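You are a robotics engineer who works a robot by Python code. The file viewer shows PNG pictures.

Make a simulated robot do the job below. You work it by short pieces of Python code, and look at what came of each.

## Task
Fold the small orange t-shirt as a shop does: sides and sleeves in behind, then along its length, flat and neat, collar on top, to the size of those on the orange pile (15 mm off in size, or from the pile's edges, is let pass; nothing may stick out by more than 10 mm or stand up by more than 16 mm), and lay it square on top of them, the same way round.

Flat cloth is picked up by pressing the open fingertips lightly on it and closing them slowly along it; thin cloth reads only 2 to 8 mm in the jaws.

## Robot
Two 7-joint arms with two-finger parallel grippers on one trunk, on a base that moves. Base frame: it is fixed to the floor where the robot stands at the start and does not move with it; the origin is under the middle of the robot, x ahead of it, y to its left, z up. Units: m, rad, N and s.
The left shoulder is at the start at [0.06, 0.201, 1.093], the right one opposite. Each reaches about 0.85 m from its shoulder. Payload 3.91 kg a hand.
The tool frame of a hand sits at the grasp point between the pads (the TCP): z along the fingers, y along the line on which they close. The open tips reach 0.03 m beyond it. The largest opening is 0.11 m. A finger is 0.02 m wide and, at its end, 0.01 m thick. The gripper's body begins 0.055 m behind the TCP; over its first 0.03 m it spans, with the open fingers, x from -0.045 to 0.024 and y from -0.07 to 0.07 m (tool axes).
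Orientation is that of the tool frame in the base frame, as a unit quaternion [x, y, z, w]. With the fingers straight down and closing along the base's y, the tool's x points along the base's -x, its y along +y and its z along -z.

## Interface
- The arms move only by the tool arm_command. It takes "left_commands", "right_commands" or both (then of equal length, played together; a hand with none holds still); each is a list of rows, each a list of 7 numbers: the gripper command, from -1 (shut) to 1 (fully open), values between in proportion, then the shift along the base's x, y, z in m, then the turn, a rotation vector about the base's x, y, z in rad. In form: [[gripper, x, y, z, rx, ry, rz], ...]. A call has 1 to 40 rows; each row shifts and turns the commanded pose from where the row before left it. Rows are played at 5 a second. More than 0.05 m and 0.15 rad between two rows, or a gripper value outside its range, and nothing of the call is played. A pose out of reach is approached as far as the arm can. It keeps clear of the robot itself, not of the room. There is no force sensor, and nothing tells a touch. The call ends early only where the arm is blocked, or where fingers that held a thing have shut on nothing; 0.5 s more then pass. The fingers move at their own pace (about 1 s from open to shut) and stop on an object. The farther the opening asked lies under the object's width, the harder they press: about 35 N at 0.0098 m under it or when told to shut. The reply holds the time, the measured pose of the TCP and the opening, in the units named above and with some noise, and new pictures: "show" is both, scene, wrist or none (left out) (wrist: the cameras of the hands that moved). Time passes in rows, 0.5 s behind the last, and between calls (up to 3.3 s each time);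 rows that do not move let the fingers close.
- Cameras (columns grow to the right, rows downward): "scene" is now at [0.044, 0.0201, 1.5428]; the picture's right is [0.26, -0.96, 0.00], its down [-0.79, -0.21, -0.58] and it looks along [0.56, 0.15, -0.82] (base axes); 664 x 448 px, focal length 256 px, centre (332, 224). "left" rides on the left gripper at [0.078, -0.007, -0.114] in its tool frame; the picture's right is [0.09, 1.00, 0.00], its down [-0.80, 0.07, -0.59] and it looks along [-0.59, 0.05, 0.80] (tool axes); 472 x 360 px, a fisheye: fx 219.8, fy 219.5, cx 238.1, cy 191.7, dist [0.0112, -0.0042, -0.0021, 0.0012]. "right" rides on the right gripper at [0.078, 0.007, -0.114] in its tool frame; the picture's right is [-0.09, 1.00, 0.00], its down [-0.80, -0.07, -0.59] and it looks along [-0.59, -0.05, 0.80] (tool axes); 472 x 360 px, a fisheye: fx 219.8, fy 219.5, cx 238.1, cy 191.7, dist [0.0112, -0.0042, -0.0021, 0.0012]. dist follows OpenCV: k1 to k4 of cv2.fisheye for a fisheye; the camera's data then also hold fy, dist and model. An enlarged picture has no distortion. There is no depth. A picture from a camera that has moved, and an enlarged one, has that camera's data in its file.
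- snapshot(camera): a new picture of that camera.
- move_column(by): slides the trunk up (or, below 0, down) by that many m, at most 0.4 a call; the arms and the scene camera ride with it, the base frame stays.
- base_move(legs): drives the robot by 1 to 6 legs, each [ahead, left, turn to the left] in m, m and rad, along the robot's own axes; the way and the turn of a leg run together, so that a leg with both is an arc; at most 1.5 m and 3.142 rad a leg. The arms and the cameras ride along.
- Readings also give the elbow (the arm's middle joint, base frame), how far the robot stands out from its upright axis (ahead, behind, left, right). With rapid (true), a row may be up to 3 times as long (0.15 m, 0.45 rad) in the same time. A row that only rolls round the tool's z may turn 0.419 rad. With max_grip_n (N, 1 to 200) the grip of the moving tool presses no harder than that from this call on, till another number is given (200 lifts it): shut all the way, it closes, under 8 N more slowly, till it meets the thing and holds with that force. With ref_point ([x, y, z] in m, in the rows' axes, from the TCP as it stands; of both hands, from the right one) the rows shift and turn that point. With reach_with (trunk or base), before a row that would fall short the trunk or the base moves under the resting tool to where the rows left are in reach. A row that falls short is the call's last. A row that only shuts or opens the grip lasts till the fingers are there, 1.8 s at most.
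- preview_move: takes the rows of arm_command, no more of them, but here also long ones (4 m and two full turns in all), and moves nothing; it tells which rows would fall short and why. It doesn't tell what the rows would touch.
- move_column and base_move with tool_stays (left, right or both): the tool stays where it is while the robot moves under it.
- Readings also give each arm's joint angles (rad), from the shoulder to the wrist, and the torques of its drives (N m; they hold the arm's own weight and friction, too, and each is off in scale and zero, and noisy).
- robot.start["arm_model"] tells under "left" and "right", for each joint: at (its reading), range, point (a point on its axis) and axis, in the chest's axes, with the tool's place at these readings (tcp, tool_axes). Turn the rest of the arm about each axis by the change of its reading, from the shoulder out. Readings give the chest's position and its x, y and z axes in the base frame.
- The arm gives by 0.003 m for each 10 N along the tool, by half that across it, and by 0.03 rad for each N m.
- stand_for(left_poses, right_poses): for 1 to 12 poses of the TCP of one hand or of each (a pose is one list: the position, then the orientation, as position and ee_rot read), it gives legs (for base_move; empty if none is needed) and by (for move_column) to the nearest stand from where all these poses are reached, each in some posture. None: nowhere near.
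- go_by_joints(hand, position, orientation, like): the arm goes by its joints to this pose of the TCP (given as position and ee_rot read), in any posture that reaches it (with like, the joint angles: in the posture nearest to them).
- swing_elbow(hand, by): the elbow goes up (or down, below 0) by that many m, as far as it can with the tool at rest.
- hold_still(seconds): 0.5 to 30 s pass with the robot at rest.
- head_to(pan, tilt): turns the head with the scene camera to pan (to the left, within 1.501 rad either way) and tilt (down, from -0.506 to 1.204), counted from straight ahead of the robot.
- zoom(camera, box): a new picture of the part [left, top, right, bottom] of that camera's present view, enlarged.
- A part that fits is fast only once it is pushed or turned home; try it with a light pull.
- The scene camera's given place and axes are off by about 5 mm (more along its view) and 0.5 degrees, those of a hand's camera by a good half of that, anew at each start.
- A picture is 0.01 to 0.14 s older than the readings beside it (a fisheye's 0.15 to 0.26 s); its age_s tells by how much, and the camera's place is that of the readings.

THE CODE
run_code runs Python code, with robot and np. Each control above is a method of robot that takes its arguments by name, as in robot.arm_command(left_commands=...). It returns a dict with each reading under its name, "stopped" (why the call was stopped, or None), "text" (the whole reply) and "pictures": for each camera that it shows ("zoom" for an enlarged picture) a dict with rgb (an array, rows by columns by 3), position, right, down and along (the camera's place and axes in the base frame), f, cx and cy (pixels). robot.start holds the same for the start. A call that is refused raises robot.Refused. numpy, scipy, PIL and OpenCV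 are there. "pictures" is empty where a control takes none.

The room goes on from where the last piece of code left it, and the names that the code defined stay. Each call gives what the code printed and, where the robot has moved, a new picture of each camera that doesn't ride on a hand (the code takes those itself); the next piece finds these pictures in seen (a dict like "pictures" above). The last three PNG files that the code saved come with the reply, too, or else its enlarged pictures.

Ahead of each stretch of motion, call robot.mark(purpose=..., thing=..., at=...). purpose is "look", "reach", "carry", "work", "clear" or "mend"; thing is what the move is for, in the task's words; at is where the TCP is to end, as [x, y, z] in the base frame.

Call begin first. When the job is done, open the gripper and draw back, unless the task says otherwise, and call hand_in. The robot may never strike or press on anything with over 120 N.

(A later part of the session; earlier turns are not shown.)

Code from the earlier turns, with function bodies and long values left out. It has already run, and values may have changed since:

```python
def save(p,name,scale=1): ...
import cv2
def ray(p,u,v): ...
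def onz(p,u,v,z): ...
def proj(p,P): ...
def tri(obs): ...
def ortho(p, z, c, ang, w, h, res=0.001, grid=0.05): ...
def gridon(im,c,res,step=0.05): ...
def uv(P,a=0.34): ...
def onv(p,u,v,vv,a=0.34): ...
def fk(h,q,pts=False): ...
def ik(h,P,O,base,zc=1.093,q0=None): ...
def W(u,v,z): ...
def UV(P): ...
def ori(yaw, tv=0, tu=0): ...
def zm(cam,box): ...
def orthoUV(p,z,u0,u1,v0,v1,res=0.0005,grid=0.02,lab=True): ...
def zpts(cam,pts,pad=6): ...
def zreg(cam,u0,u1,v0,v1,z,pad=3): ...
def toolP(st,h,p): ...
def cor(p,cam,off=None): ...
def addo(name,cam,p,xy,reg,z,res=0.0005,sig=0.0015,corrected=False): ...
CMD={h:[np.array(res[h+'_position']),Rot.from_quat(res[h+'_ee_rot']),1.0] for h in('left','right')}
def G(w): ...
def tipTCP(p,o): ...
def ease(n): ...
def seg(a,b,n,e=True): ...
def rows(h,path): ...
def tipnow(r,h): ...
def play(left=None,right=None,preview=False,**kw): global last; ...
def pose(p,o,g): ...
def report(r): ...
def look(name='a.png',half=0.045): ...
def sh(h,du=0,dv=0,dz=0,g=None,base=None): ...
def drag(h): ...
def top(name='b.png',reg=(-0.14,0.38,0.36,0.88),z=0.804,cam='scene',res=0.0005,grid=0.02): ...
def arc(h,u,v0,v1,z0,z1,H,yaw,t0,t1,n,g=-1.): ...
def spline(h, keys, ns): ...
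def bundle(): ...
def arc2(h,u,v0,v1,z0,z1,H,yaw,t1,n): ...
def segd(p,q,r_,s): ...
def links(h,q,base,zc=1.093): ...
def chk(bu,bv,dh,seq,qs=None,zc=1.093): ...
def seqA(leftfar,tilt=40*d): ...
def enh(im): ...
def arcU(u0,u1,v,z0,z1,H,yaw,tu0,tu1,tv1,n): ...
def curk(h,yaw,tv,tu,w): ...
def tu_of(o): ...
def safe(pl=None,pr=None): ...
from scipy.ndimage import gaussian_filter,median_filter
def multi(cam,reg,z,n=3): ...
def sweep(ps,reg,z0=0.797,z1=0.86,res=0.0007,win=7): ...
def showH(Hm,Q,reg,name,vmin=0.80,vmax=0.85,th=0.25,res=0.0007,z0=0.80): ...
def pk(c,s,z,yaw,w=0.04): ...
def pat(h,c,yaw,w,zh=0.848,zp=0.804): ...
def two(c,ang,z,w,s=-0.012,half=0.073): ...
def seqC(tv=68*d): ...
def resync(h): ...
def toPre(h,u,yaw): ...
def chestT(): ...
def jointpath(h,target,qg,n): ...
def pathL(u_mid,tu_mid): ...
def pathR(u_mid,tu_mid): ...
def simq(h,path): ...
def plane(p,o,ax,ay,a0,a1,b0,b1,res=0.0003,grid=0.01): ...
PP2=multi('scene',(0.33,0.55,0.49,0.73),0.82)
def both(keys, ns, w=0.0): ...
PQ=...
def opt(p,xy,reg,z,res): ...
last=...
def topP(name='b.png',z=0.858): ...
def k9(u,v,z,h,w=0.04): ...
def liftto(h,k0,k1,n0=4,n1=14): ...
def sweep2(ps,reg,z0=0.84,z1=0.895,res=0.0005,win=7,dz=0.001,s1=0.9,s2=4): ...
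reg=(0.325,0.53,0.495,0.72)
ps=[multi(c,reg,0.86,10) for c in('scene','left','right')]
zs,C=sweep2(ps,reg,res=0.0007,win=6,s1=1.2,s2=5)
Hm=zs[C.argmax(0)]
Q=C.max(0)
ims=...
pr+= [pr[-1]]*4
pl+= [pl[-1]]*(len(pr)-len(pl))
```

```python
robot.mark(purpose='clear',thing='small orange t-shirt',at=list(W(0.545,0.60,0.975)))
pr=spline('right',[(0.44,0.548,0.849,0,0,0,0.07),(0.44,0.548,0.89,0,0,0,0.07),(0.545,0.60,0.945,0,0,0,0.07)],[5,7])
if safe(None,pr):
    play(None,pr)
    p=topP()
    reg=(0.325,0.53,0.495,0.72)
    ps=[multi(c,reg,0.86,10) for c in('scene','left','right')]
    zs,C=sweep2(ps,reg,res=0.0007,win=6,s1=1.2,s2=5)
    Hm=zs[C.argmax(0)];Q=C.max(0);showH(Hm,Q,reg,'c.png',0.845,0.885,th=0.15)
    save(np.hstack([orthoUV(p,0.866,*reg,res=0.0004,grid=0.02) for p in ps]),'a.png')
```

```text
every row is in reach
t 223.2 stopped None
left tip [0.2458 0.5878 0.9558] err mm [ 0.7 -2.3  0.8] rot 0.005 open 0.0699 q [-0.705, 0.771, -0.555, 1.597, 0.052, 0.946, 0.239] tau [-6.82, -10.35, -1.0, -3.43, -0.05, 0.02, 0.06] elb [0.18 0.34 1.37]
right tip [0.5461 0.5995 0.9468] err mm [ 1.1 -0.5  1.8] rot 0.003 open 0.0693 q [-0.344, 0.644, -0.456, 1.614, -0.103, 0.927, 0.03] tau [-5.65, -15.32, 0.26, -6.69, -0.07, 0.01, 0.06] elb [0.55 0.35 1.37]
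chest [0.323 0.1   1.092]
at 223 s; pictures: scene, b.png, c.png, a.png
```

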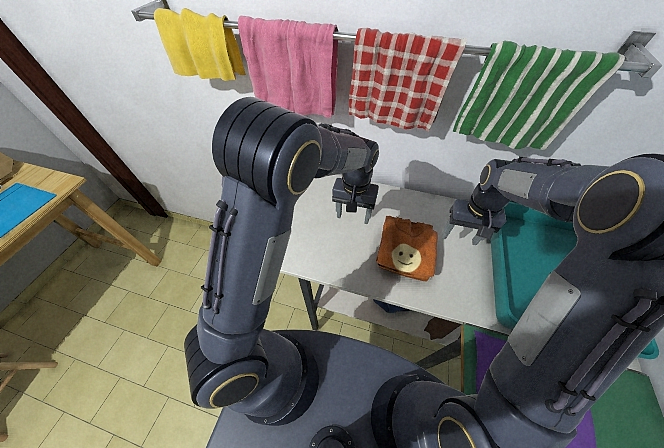

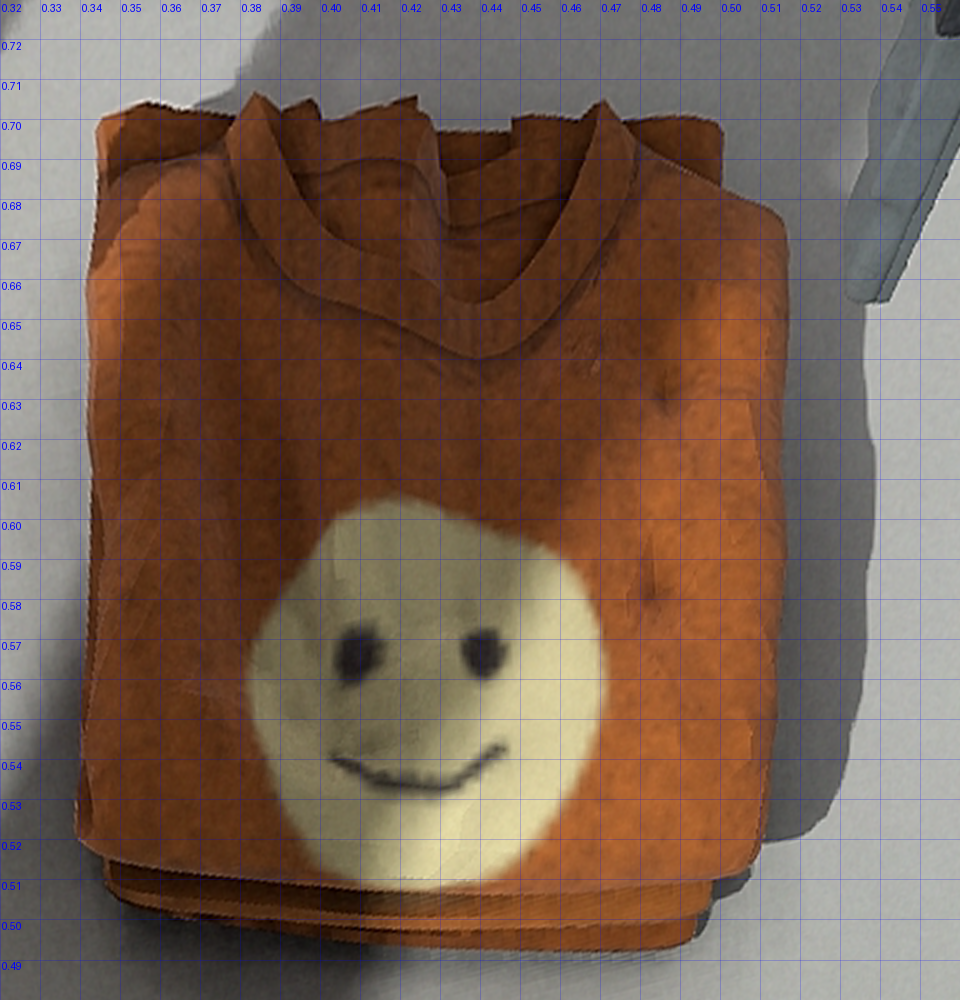

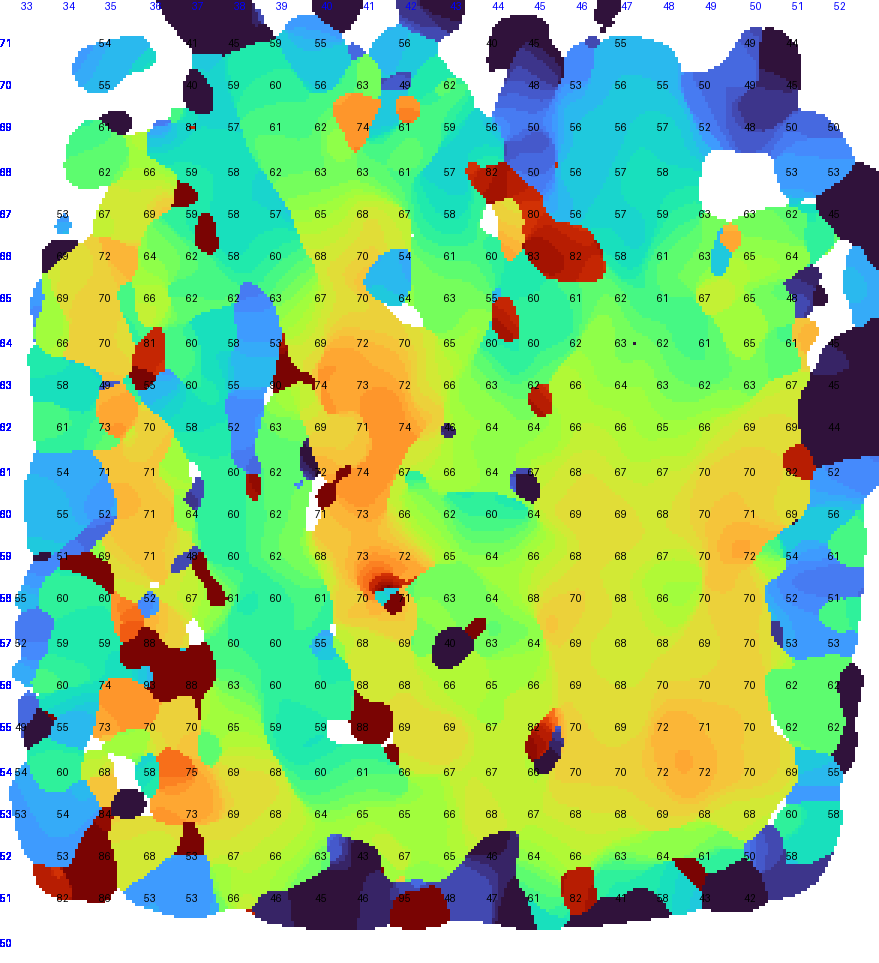

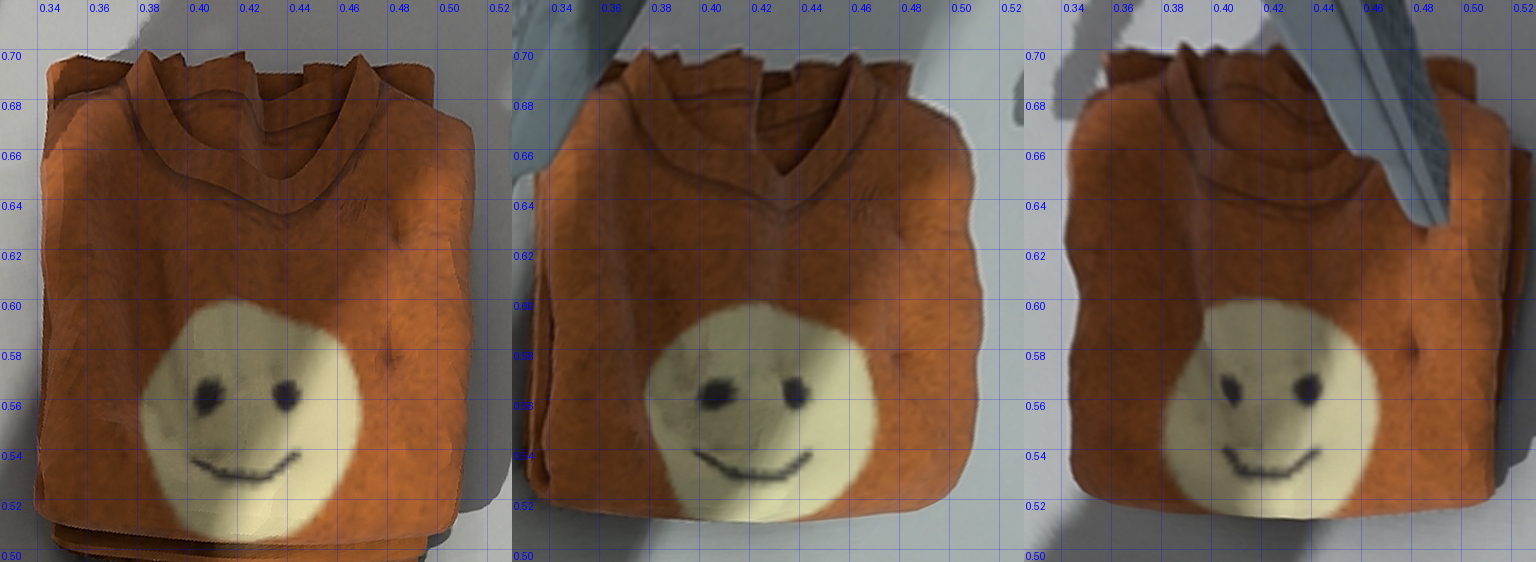

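```python
def patkeys(u,v,w,zp=0.850,zu=0.884): return [(u,v,zu,0,0,0,w),(u,v,zp,0,0,0,w),(u,v,zp,0,0,0,w),(u,v,zu,0,0,0,w)]
robot.mark(purpose='work',thing='small orange t-shirt',at=list(W(0.384,0.545,0.8795)))
w=0.044
keys=[(0.245,0.59,0.955,0,0,0,0.07),(0.372,0.64,0.91,0,0,0,w)]+patkeys(0.384,0.645,w)+patkeys(0.385,0.60,w)+patkeys(0.388,0.547,w)+[(0.26,0.59,0.955,0,0,0,w)]
ns=[7,3,5,3,4,3,5,3,4,3,5,3,4,7]
pl=spline('left',keys,ns);print(len(pl))
a=pl[:37];b=pl[37:]
if safe(a,None):
    play(a,None)
    if not last['stopped'] and safe(b,None):
        play(b,None)
        p=topP()
        reg=(0.325,0.53,0.495,0.72)
        ps=[multi(c,reg,0.86,10) for c in('scene','left','right')]
        zs,C=sweep2(ps,reg,res=0.0007,win=6,s1=1.2,s2=5)
        Hm=zs[C.argmax(0)];Q=C.max(0);showH(Hm,Q,reg,'c.png',0.845,0.885,th=0.15)
        save(np.hstack([orthoUV(p,0.866,*reg,res=0.0004,grid=0.02) for p in ps]),'a.png')
```

```text
59
every row is in reach
t 230.8 stopped None
left tip [0.3857 0.5974 0.8846] err mm [ 0.7 -2.6  0.6] rot 0.001 open 0.0441 q [-0.808, 1.119, -0.478, 1.339, 0.161, 0.93, 0.436] tau [-7.24, -13.07, -1.8, -3.25, -0.08, 0.05, 0.08] elb [0.28 0.37 1.31]
right tip [0.5461 0.5991 0.9464] err mm [ 1.1 -0.9  1.4] rot 0.002 open 0.0693 q [-0.347, 0.644, -0.456, 1.616, -0.105, 0.927, 0.033] tau [-5.19, -15.77, 0.39, -6.48, 0.03, -0.05, 0.01] elb [0.55 0.35 1.37]
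chest [0.324 0.1   1.092]
every row is in reach
t 235.7 stopped None
left tip [0.2604 0.5875 0.9562] err mm [ 0.3 -2.4  1.2] rot 0.004 open 0.0441 q [-0.738, 0.796, -0.567, 1.574, 0.077, 0.963, 0.253] tau [-7.25, -9.95, -1.31, -3.67, -0.11, 0.08, 0.08] elb [0.19 0.34 1.37]
right tip [0.5455 0.5991 0.9465] err mm [ 0.6 -0.9  1.5] rot 0.002 open 0.0693 q [-0.347, 0.644, -0.456, 1.616, -0.105, 0.927, 0.033] tau [-5.34, -16.11, 0.31, -6.41, 0.01, -0.02, 0.04] elb [0.55 0.35 1.37]
chest [0.323 0.1   1.092]
at 236 s; pictures: scene, b.png, c.png, a.png
```

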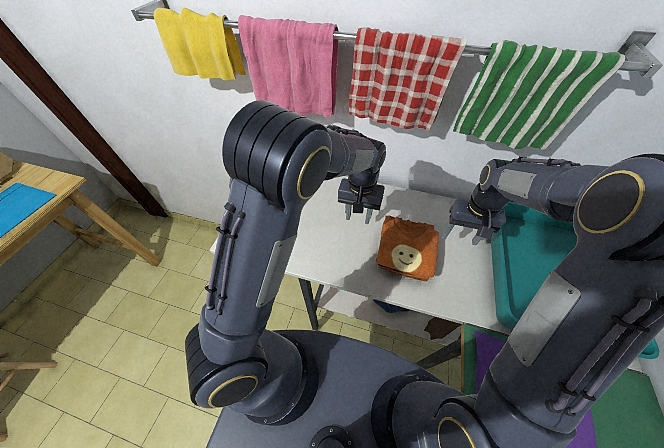

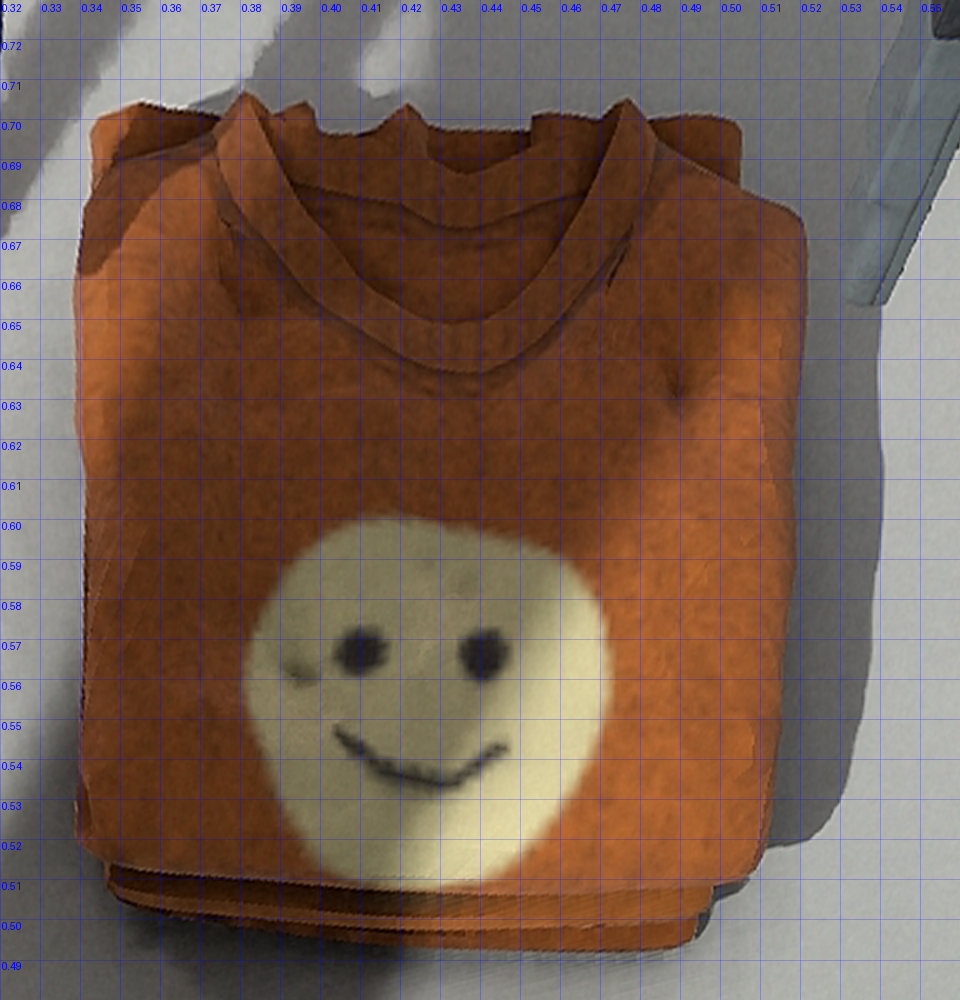

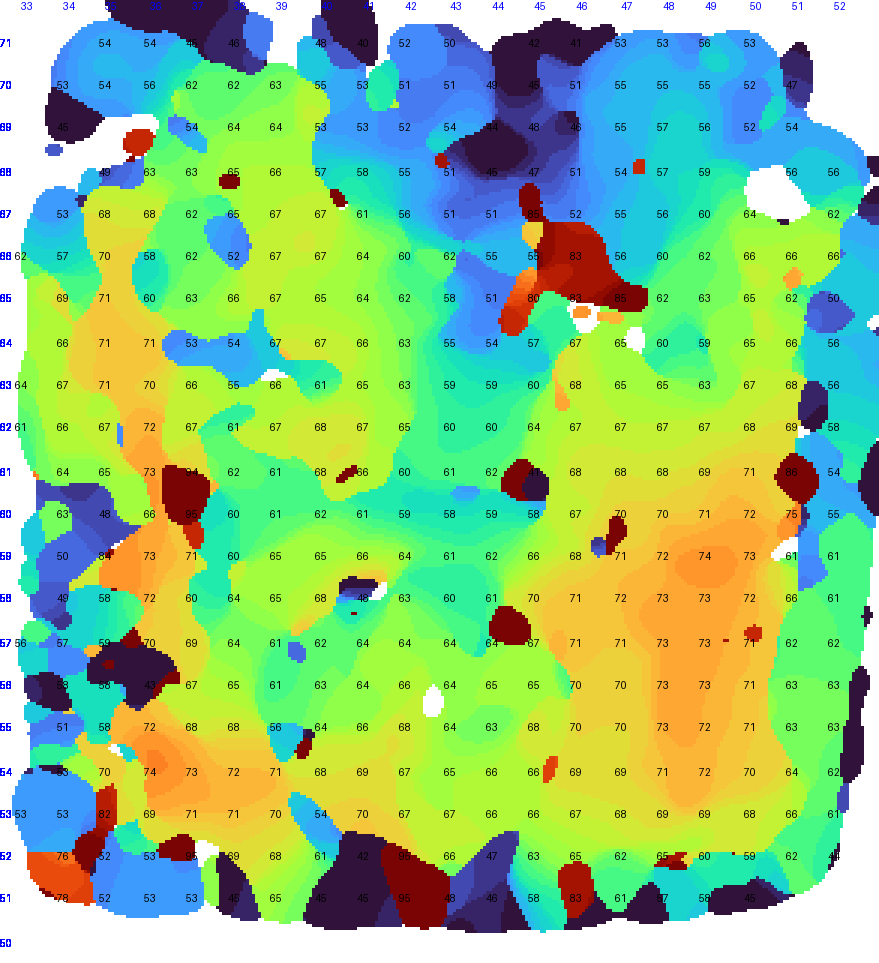

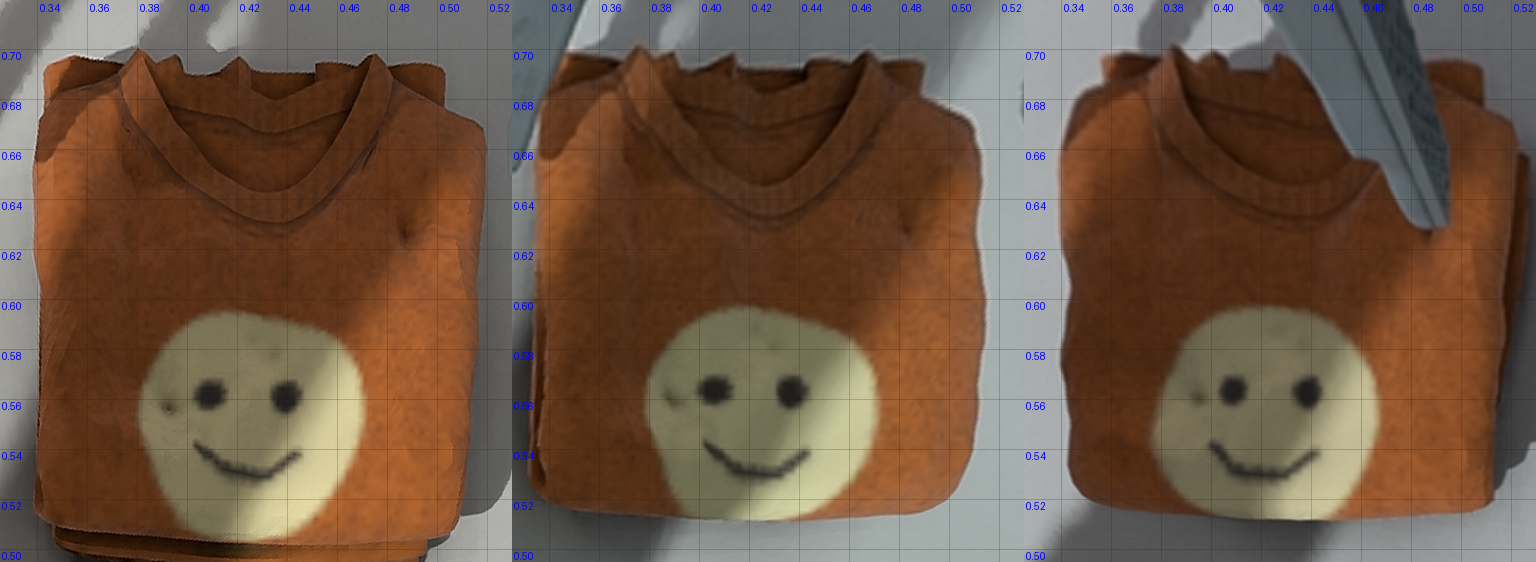

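```python
import linecache
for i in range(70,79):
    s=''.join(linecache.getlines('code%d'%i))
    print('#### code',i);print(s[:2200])
for n in ['PP','PP2','PRp','PQ','pS','pR','cP','T8']:
    q=globals()[n];print(n,q['rgb'].shape,np.round(UV(np.array(q['position'])),3),round(q['f']))
```

```text
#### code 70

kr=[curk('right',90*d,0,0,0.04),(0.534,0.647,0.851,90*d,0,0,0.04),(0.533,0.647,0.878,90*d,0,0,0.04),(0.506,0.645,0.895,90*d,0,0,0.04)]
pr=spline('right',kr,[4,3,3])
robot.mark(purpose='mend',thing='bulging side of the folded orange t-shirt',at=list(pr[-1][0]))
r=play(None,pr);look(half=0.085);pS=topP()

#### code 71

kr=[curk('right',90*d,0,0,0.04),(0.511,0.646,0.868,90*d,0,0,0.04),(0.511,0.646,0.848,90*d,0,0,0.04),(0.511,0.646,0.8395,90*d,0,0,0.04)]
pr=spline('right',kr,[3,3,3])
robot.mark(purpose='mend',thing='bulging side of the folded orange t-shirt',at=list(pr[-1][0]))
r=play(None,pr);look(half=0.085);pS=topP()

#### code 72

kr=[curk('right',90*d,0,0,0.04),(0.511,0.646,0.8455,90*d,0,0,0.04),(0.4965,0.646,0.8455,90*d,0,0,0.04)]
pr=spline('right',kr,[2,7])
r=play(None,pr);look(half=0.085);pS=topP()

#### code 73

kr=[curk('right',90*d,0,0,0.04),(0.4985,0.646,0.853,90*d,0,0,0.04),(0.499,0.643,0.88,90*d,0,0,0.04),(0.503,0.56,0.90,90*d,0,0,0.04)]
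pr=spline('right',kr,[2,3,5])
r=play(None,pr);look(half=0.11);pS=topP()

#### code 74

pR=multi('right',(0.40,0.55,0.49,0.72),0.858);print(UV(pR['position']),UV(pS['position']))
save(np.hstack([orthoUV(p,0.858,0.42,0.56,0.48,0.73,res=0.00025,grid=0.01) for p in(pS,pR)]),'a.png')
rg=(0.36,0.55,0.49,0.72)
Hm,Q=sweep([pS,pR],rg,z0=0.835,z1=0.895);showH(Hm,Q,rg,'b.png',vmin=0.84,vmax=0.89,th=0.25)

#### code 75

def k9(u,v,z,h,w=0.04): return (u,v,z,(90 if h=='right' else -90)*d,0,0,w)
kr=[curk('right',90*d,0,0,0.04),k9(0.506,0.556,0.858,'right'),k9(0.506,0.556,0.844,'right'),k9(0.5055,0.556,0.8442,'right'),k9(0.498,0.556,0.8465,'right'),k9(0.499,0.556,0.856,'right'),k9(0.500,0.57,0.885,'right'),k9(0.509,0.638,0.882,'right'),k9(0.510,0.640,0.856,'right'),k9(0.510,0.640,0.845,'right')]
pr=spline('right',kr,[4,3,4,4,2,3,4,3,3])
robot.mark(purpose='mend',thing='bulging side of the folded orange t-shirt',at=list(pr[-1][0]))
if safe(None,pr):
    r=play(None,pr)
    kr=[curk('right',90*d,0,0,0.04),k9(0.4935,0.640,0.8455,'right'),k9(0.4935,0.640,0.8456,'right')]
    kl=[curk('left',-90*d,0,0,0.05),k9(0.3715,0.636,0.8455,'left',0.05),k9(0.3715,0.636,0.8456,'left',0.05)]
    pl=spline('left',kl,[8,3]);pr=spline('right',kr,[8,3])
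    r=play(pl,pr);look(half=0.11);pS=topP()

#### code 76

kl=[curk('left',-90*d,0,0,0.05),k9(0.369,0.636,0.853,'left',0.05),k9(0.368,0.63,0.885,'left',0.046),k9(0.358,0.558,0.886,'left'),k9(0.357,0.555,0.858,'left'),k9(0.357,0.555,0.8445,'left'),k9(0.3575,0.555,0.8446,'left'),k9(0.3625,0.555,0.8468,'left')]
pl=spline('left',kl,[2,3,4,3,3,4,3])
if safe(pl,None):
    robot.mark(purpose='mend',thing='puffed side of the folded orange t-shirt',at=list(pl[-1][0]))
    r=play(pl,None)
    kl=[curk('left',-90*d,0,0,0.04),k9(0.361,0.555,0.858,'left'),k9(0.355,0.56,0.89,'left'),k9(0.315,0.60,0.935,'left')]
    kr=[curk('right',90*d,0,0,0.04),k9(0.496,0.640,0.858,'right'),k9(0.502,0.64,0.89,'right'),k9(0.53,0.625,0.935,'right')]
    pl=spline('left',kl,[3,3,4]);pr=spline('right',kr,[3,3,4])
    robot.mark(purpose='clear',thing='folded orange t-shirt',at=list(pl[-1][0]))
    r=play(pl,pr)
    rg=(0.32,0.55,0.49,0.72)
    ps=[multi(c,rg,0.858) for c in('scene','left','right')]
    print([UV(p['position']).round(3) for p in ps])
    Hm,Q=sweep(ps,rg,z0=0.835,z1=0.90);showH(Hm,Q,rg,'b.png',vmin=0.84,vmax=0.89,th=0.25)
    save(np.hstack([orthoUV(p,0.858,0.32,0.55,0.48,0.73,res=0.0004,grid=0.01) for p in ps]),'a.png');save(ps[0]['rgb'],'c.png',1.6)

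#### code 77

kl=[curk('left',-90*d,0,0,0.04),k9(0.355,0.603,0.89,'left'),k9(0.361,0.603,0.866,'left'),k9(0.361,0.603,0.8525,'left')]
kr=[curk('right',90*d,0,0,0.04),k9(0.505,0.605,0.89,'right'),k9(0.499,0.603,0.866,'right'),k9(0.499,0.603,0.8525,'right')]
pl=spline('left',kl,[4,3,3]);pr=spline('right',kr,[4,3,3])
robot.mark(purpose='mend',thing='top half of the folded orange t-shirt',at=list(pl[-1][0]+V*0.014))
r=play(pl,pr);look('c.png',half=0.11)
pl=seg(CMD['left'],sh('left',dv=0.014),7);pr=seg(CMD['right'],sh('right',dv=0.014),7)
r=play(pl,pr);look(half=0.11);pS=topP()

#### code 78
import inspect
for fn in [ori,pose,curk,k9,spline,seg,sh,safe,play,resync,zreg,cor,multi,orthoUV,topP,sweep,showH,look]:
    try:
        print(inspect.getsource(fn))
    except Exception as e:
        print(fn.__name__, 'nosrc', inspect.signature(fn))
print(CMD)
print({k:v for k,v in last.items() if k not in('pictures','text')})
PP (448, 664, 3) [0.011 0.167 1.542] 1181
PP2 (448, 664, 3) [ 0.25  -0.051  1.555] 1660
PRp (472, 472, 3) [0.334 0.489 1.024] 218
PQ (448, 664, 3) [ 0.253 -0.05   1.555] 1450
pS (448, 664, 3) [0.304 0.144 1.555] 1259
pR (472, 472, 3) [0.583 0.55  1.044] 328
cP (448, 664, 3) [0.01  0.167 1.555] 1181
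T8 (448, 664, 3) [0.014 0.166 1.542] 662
at 236 s; pictures: none, as the robot has not moved
```

```python
pn=multi('scene',(0.32,0.56,0.48,0.73),0.858,6)
save(np.hstack([orthoUV(PQ,0.835,0.32,0.55,0.48,0.73,res=0.0003,grid=0.01),orthoUV(pn,0.860,0.32,0.55,0.48,0.73,res=0.0003,grid=0.01)]),'a.png')
save(np.hstack([PQ['rgb'],PP2['rgb']]),'b.png',1.3)
save(pn['rgb'],'c.png',2)
print(UV(pn['position']))
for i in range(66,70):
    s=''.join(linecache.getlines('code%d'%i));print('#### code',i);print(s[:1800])
```

```text
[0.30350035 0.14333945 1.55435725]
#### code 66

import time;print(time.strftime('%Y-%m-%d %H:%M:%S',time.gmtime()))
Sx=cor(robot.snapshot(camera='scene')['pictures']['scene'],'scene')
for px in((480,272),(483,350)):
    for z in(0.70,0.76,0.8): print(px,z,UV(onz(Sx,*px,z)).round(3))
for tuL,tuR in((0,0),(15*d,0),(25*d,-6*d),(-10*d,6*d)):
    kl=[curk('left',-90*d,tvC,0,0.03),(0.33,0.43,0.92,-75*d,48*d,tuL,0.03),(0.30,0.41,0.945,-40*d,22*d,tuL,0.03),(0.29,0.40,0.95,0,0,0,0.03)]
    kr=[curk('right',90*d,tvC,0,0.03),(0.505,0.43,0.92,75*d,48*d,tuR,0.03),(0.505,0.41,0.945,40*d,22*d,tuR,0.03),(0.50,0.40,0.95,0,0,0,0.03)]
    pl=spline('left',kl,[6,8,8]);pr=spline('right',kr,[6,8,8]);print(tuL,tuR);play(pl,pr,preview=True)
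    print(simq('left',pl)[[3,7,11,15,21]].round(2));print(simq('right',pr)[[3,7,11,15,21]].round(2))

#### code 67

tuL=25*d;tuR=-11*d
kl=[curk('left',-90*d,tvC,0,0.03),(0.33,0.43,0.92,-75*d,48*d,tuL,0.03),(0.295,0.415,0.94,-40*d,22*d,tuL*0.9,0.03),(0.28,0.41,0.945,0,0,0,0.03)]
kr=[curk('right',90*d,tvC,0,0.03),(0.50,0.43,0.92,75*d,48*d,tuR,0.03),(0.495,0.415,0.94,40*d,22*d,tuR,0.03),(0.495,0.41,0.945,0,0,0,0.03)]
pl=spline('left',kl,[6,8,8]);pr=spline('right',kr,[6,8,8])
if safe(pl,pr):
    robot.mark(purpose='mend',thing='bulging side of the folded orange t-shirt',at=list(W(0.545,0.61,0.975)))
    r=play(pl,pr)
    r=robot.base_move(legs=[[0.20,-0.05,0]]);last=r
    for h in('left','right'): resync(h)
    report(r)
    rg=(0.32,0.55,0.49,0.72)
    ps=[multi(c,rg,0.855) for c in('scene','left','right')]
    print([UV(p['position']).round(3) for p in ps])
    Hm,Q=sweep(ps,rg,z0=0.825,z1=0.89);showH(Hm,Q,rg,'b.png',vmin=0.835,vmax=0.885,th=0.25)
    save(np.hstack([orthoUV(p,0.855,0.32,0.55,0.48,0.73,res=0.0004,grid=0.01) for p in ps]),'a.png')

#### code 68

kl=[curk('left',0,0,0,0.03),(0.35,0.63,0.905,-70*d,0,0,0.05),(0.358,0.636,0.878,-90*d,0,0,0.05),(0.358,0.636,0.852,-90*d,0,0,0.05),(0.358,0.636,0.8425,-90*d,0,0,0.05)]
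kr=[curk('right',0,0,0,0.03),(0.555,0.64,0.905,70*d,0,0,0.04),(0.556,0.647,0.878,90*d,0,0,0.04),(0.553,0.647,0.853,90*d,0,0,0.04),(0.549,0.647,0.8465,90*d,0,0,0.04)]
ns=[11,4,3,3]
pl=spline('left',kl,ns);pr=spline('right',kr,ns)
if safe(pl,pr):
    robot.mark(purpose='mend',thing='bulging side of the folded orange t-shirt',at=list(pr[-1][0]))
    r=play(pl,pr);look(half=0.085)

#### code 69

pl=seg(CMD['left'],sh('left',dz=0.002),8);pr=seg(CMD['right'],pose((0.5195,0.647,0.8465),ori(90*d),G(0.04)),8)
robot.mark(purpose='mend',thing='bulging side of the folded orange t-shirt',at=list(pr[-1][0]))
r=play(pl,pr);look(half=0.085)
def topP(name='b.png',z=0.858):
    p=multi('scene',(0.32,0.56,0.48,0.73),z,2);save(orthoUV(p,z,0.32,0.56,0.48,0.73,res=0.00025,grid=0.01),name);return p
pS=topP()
at 236 s; pictures: a.png, b.png, c.png
```

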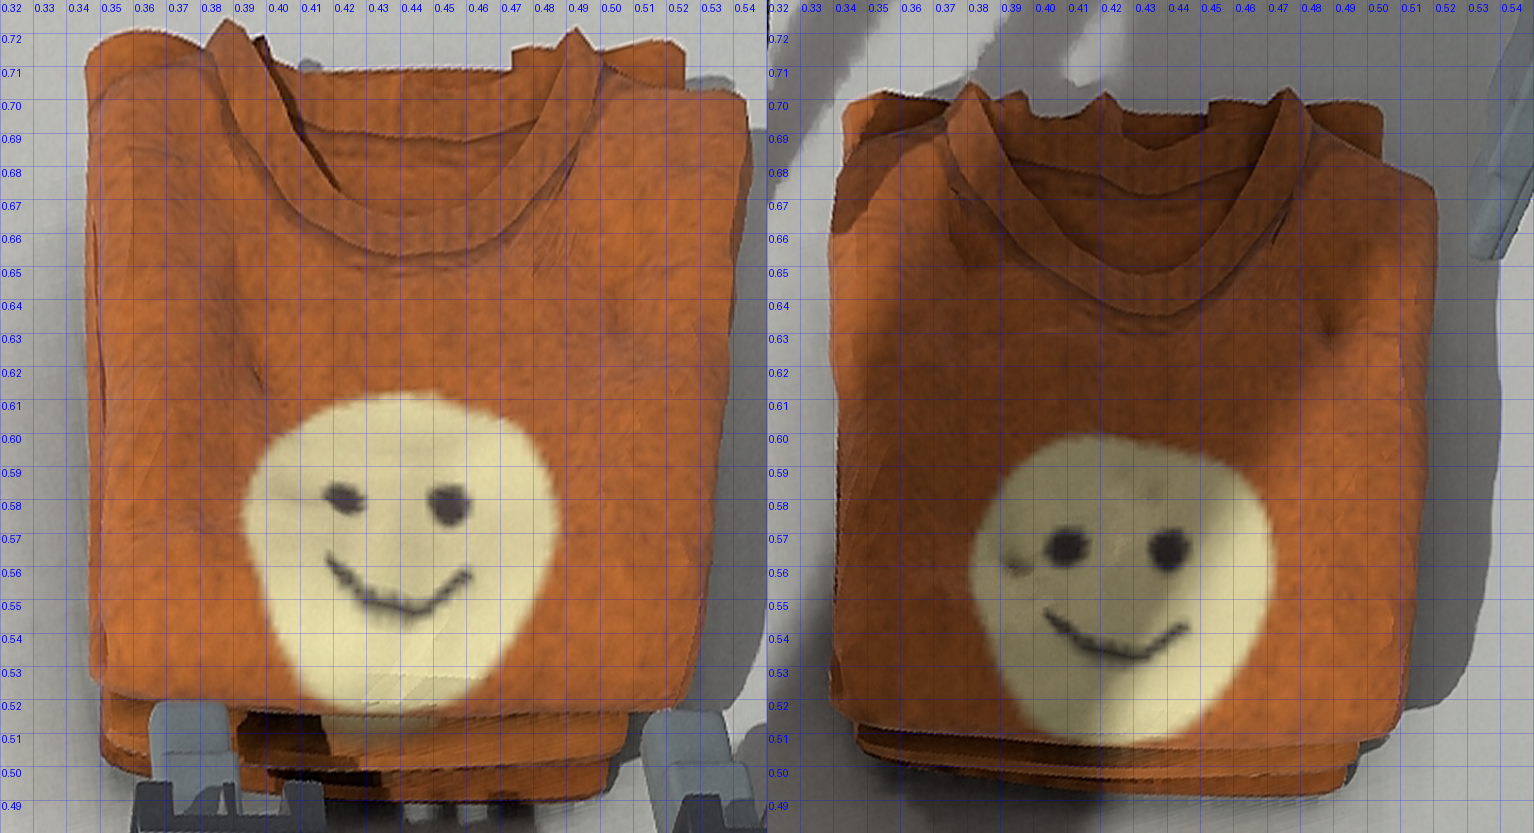

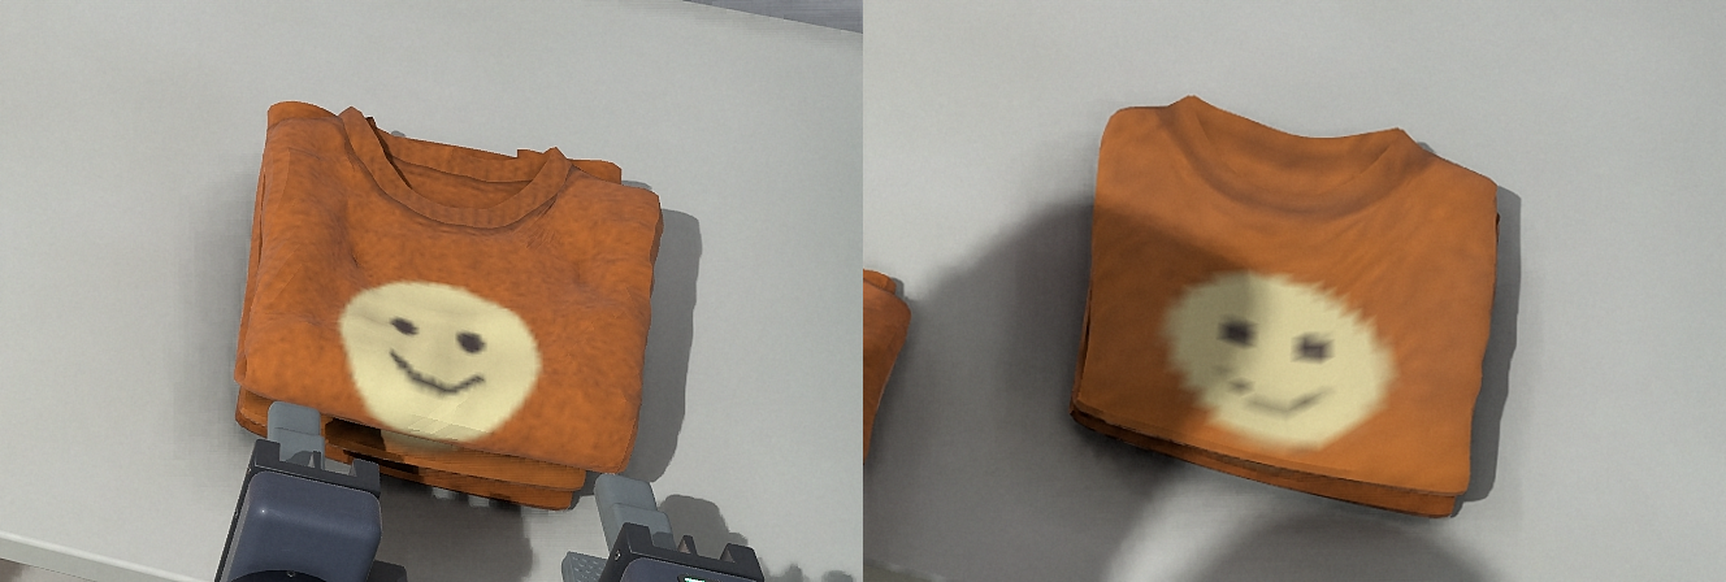

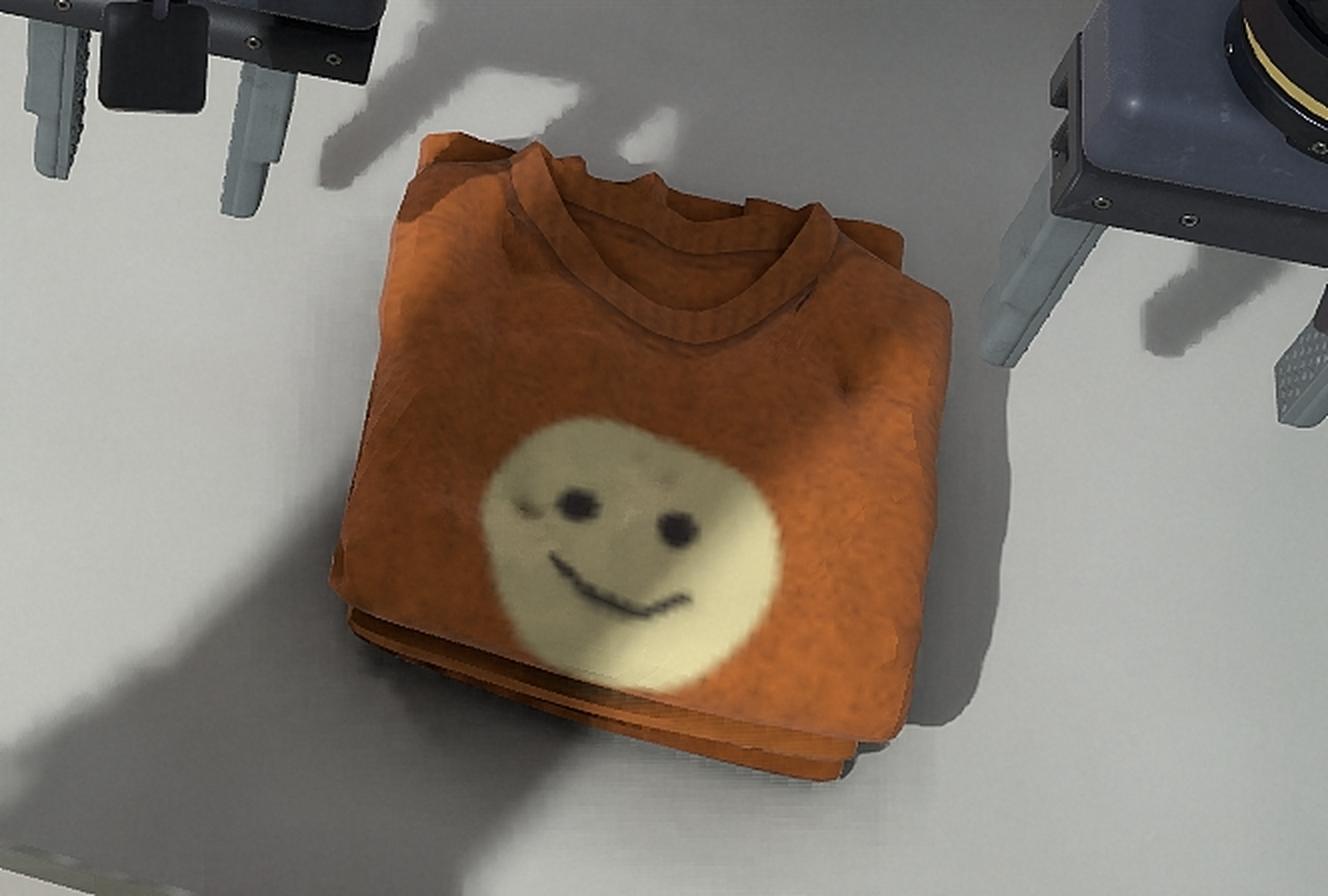

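```python
robot.mark(purpose='mend',thing='shoulders of the folded orange t-shirt',at=list(W(0.429,0.652,0.8755)))
pr=spline('right',[(0.545,0.60,0.945,0,0,0,0.07),(0.44,0.647,0.912,0,0,0,0.108),(0.429,0.652,0.882,0,0,0,0.11),(0.429,0.652,0.846,0,0,0,0.11),(0.429,0.652,0.846,0,0,0,0.11)],[7,3,6,1])
pr+=spline('right',[(0.429,0.652,0.846,0,0,0,0.11),(0.429,0.652,0.846,0,0,0,0.0975)],[4])
pr+=[pr[-1]]*2
if safe(None,pr):
    play(None,pr)
    reg=(0.32,0.54,0.49,0.72)
    ps=[multi(c,reg,0.86,3) for c in('scene','left','right')]
    save(np.hstack([orthoUV(p,0.860,*reg,res=0.0004,grid=0.01) for p in ps]),'a.png')
```

```text
every row is in reach
t 240.8 stopped None
left tip [0.2605 0.5874 0.956 ] err mm [ 0.5 -2.6  1. ] rot 0.001 open 0.0441 q [-0.74, 0.799, -0.567, 1.574, 0.075, 0.962, 0.255] tau [-6.63, -10.33, -1.04, -3.55, -0.03, 0.0, 0.03] elb [0.19 0.34 1.37]
right tip [0.4288 0.6515 0.8497] err mm [-0.2 -0.5  3.7] rot 0.003 open 0.0971 q [-0.415, 1.033, -0.391, 1.379, -0.01, 0.834, 0.197] tau [-5.19, -16.96, 0.16, -4.41, 0.09, -0.11, 0.01] elb [0.48 0.42 1.3 ]
chest [0.323 0.1   1.092]
at 241 s; pictures: scene, a.png
```

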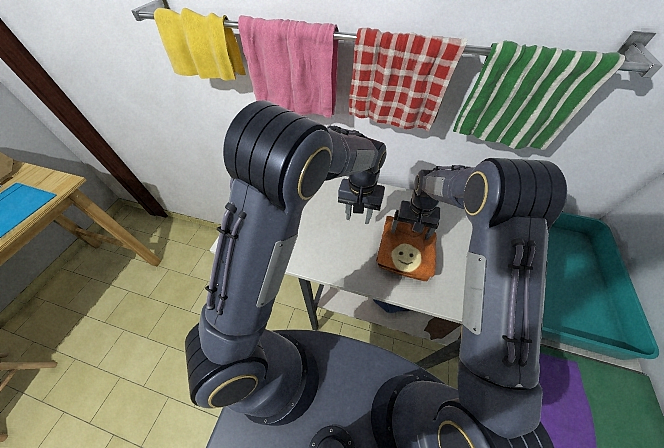

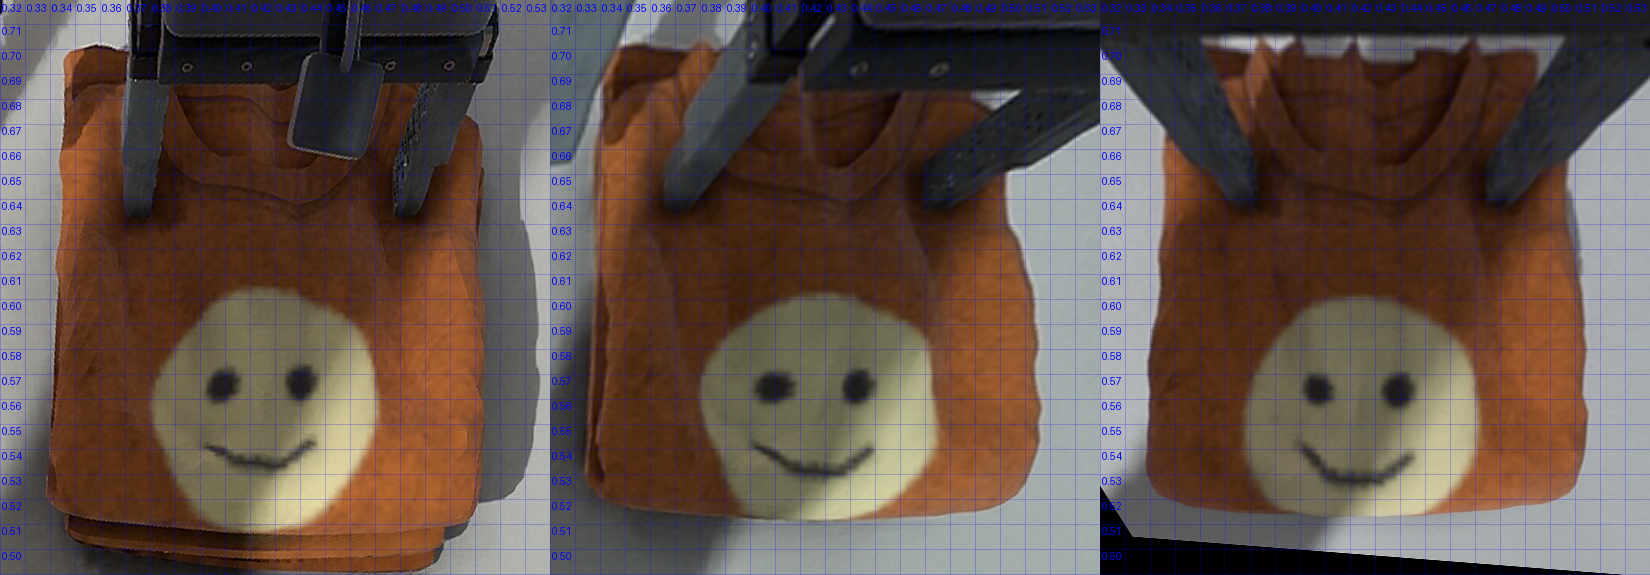

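```python
robot.mark(purpose='clear',thing='folded orange t-shirt',at=list(W(0.565,0.59,0.98)))
w=0.0975
pr=spline('right',[(0.429,0.652,0.846,0,0,0,w),(0.429,0.652,0.86,0,0,0,w),(0.429,0.652,0.892,0,0,0,w),(0.565,0.59,0.95,0,0,0,w)],[3,3,8])
def meas():
    global ps,zs,C,Hm,Q,reg
    reg=(0.325,0.53,0.495,0.72)
    ps=[multi(c,reg,0.86,10) for c in('scene','left','right')]
    save(orthoUV(ps[0],0.860,0.32,0.56,0.48,0.73,res=0.00025,grid=0.01),'b.png')
    zs,C=sweep2(ps,reg,z0=0.845,z1=0.886,res=0.0007,win=6,s1=1.2,s2=5)
    Hm=zs[C.argmax(0)];Q=C.max(0);showH(Hm,Q,reg,'c.png',0.845,0.885,th=0.15)
    save(np.hstack([orthoUV(p,0.866,*reg,res=0.0004,grid=0.02) for p in ps]),'a.png')
if safe(None,pr):
    play(None,pr);meas()
```

```text
every row is in reach
t 244.1 stopped None
left tip [0.2609 0.5875 0.9559] err mm [ 0.9 -2.4  0.9] rot 0.002 open 0.0441 q [-0.738, 0.799, -0.567, 1.574, 0.075, 0.962, 0.255] tau [-6.55, -10.0, -1.11, -3.77, -0.06, 0.02, 0.04] elb [0.19 0.34 1.37]
right tip [0.5659 0.5892 0.9517] err mm [ 1.1 -0.8  1.7] rot 0.005 open 0.0966 q [-0.321, 0.599, -0.468, 1.646, -0.11, 0.925, -0.012] tau [-5.13, -14.9, 0.25, -6.58, -0.06, 0.03, 0.06] elb [0.56 0.34 1.38]
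chest [0.324 0.1   1.092]
at 244 s; pictures: scene, b.png, c.png, a.png
```

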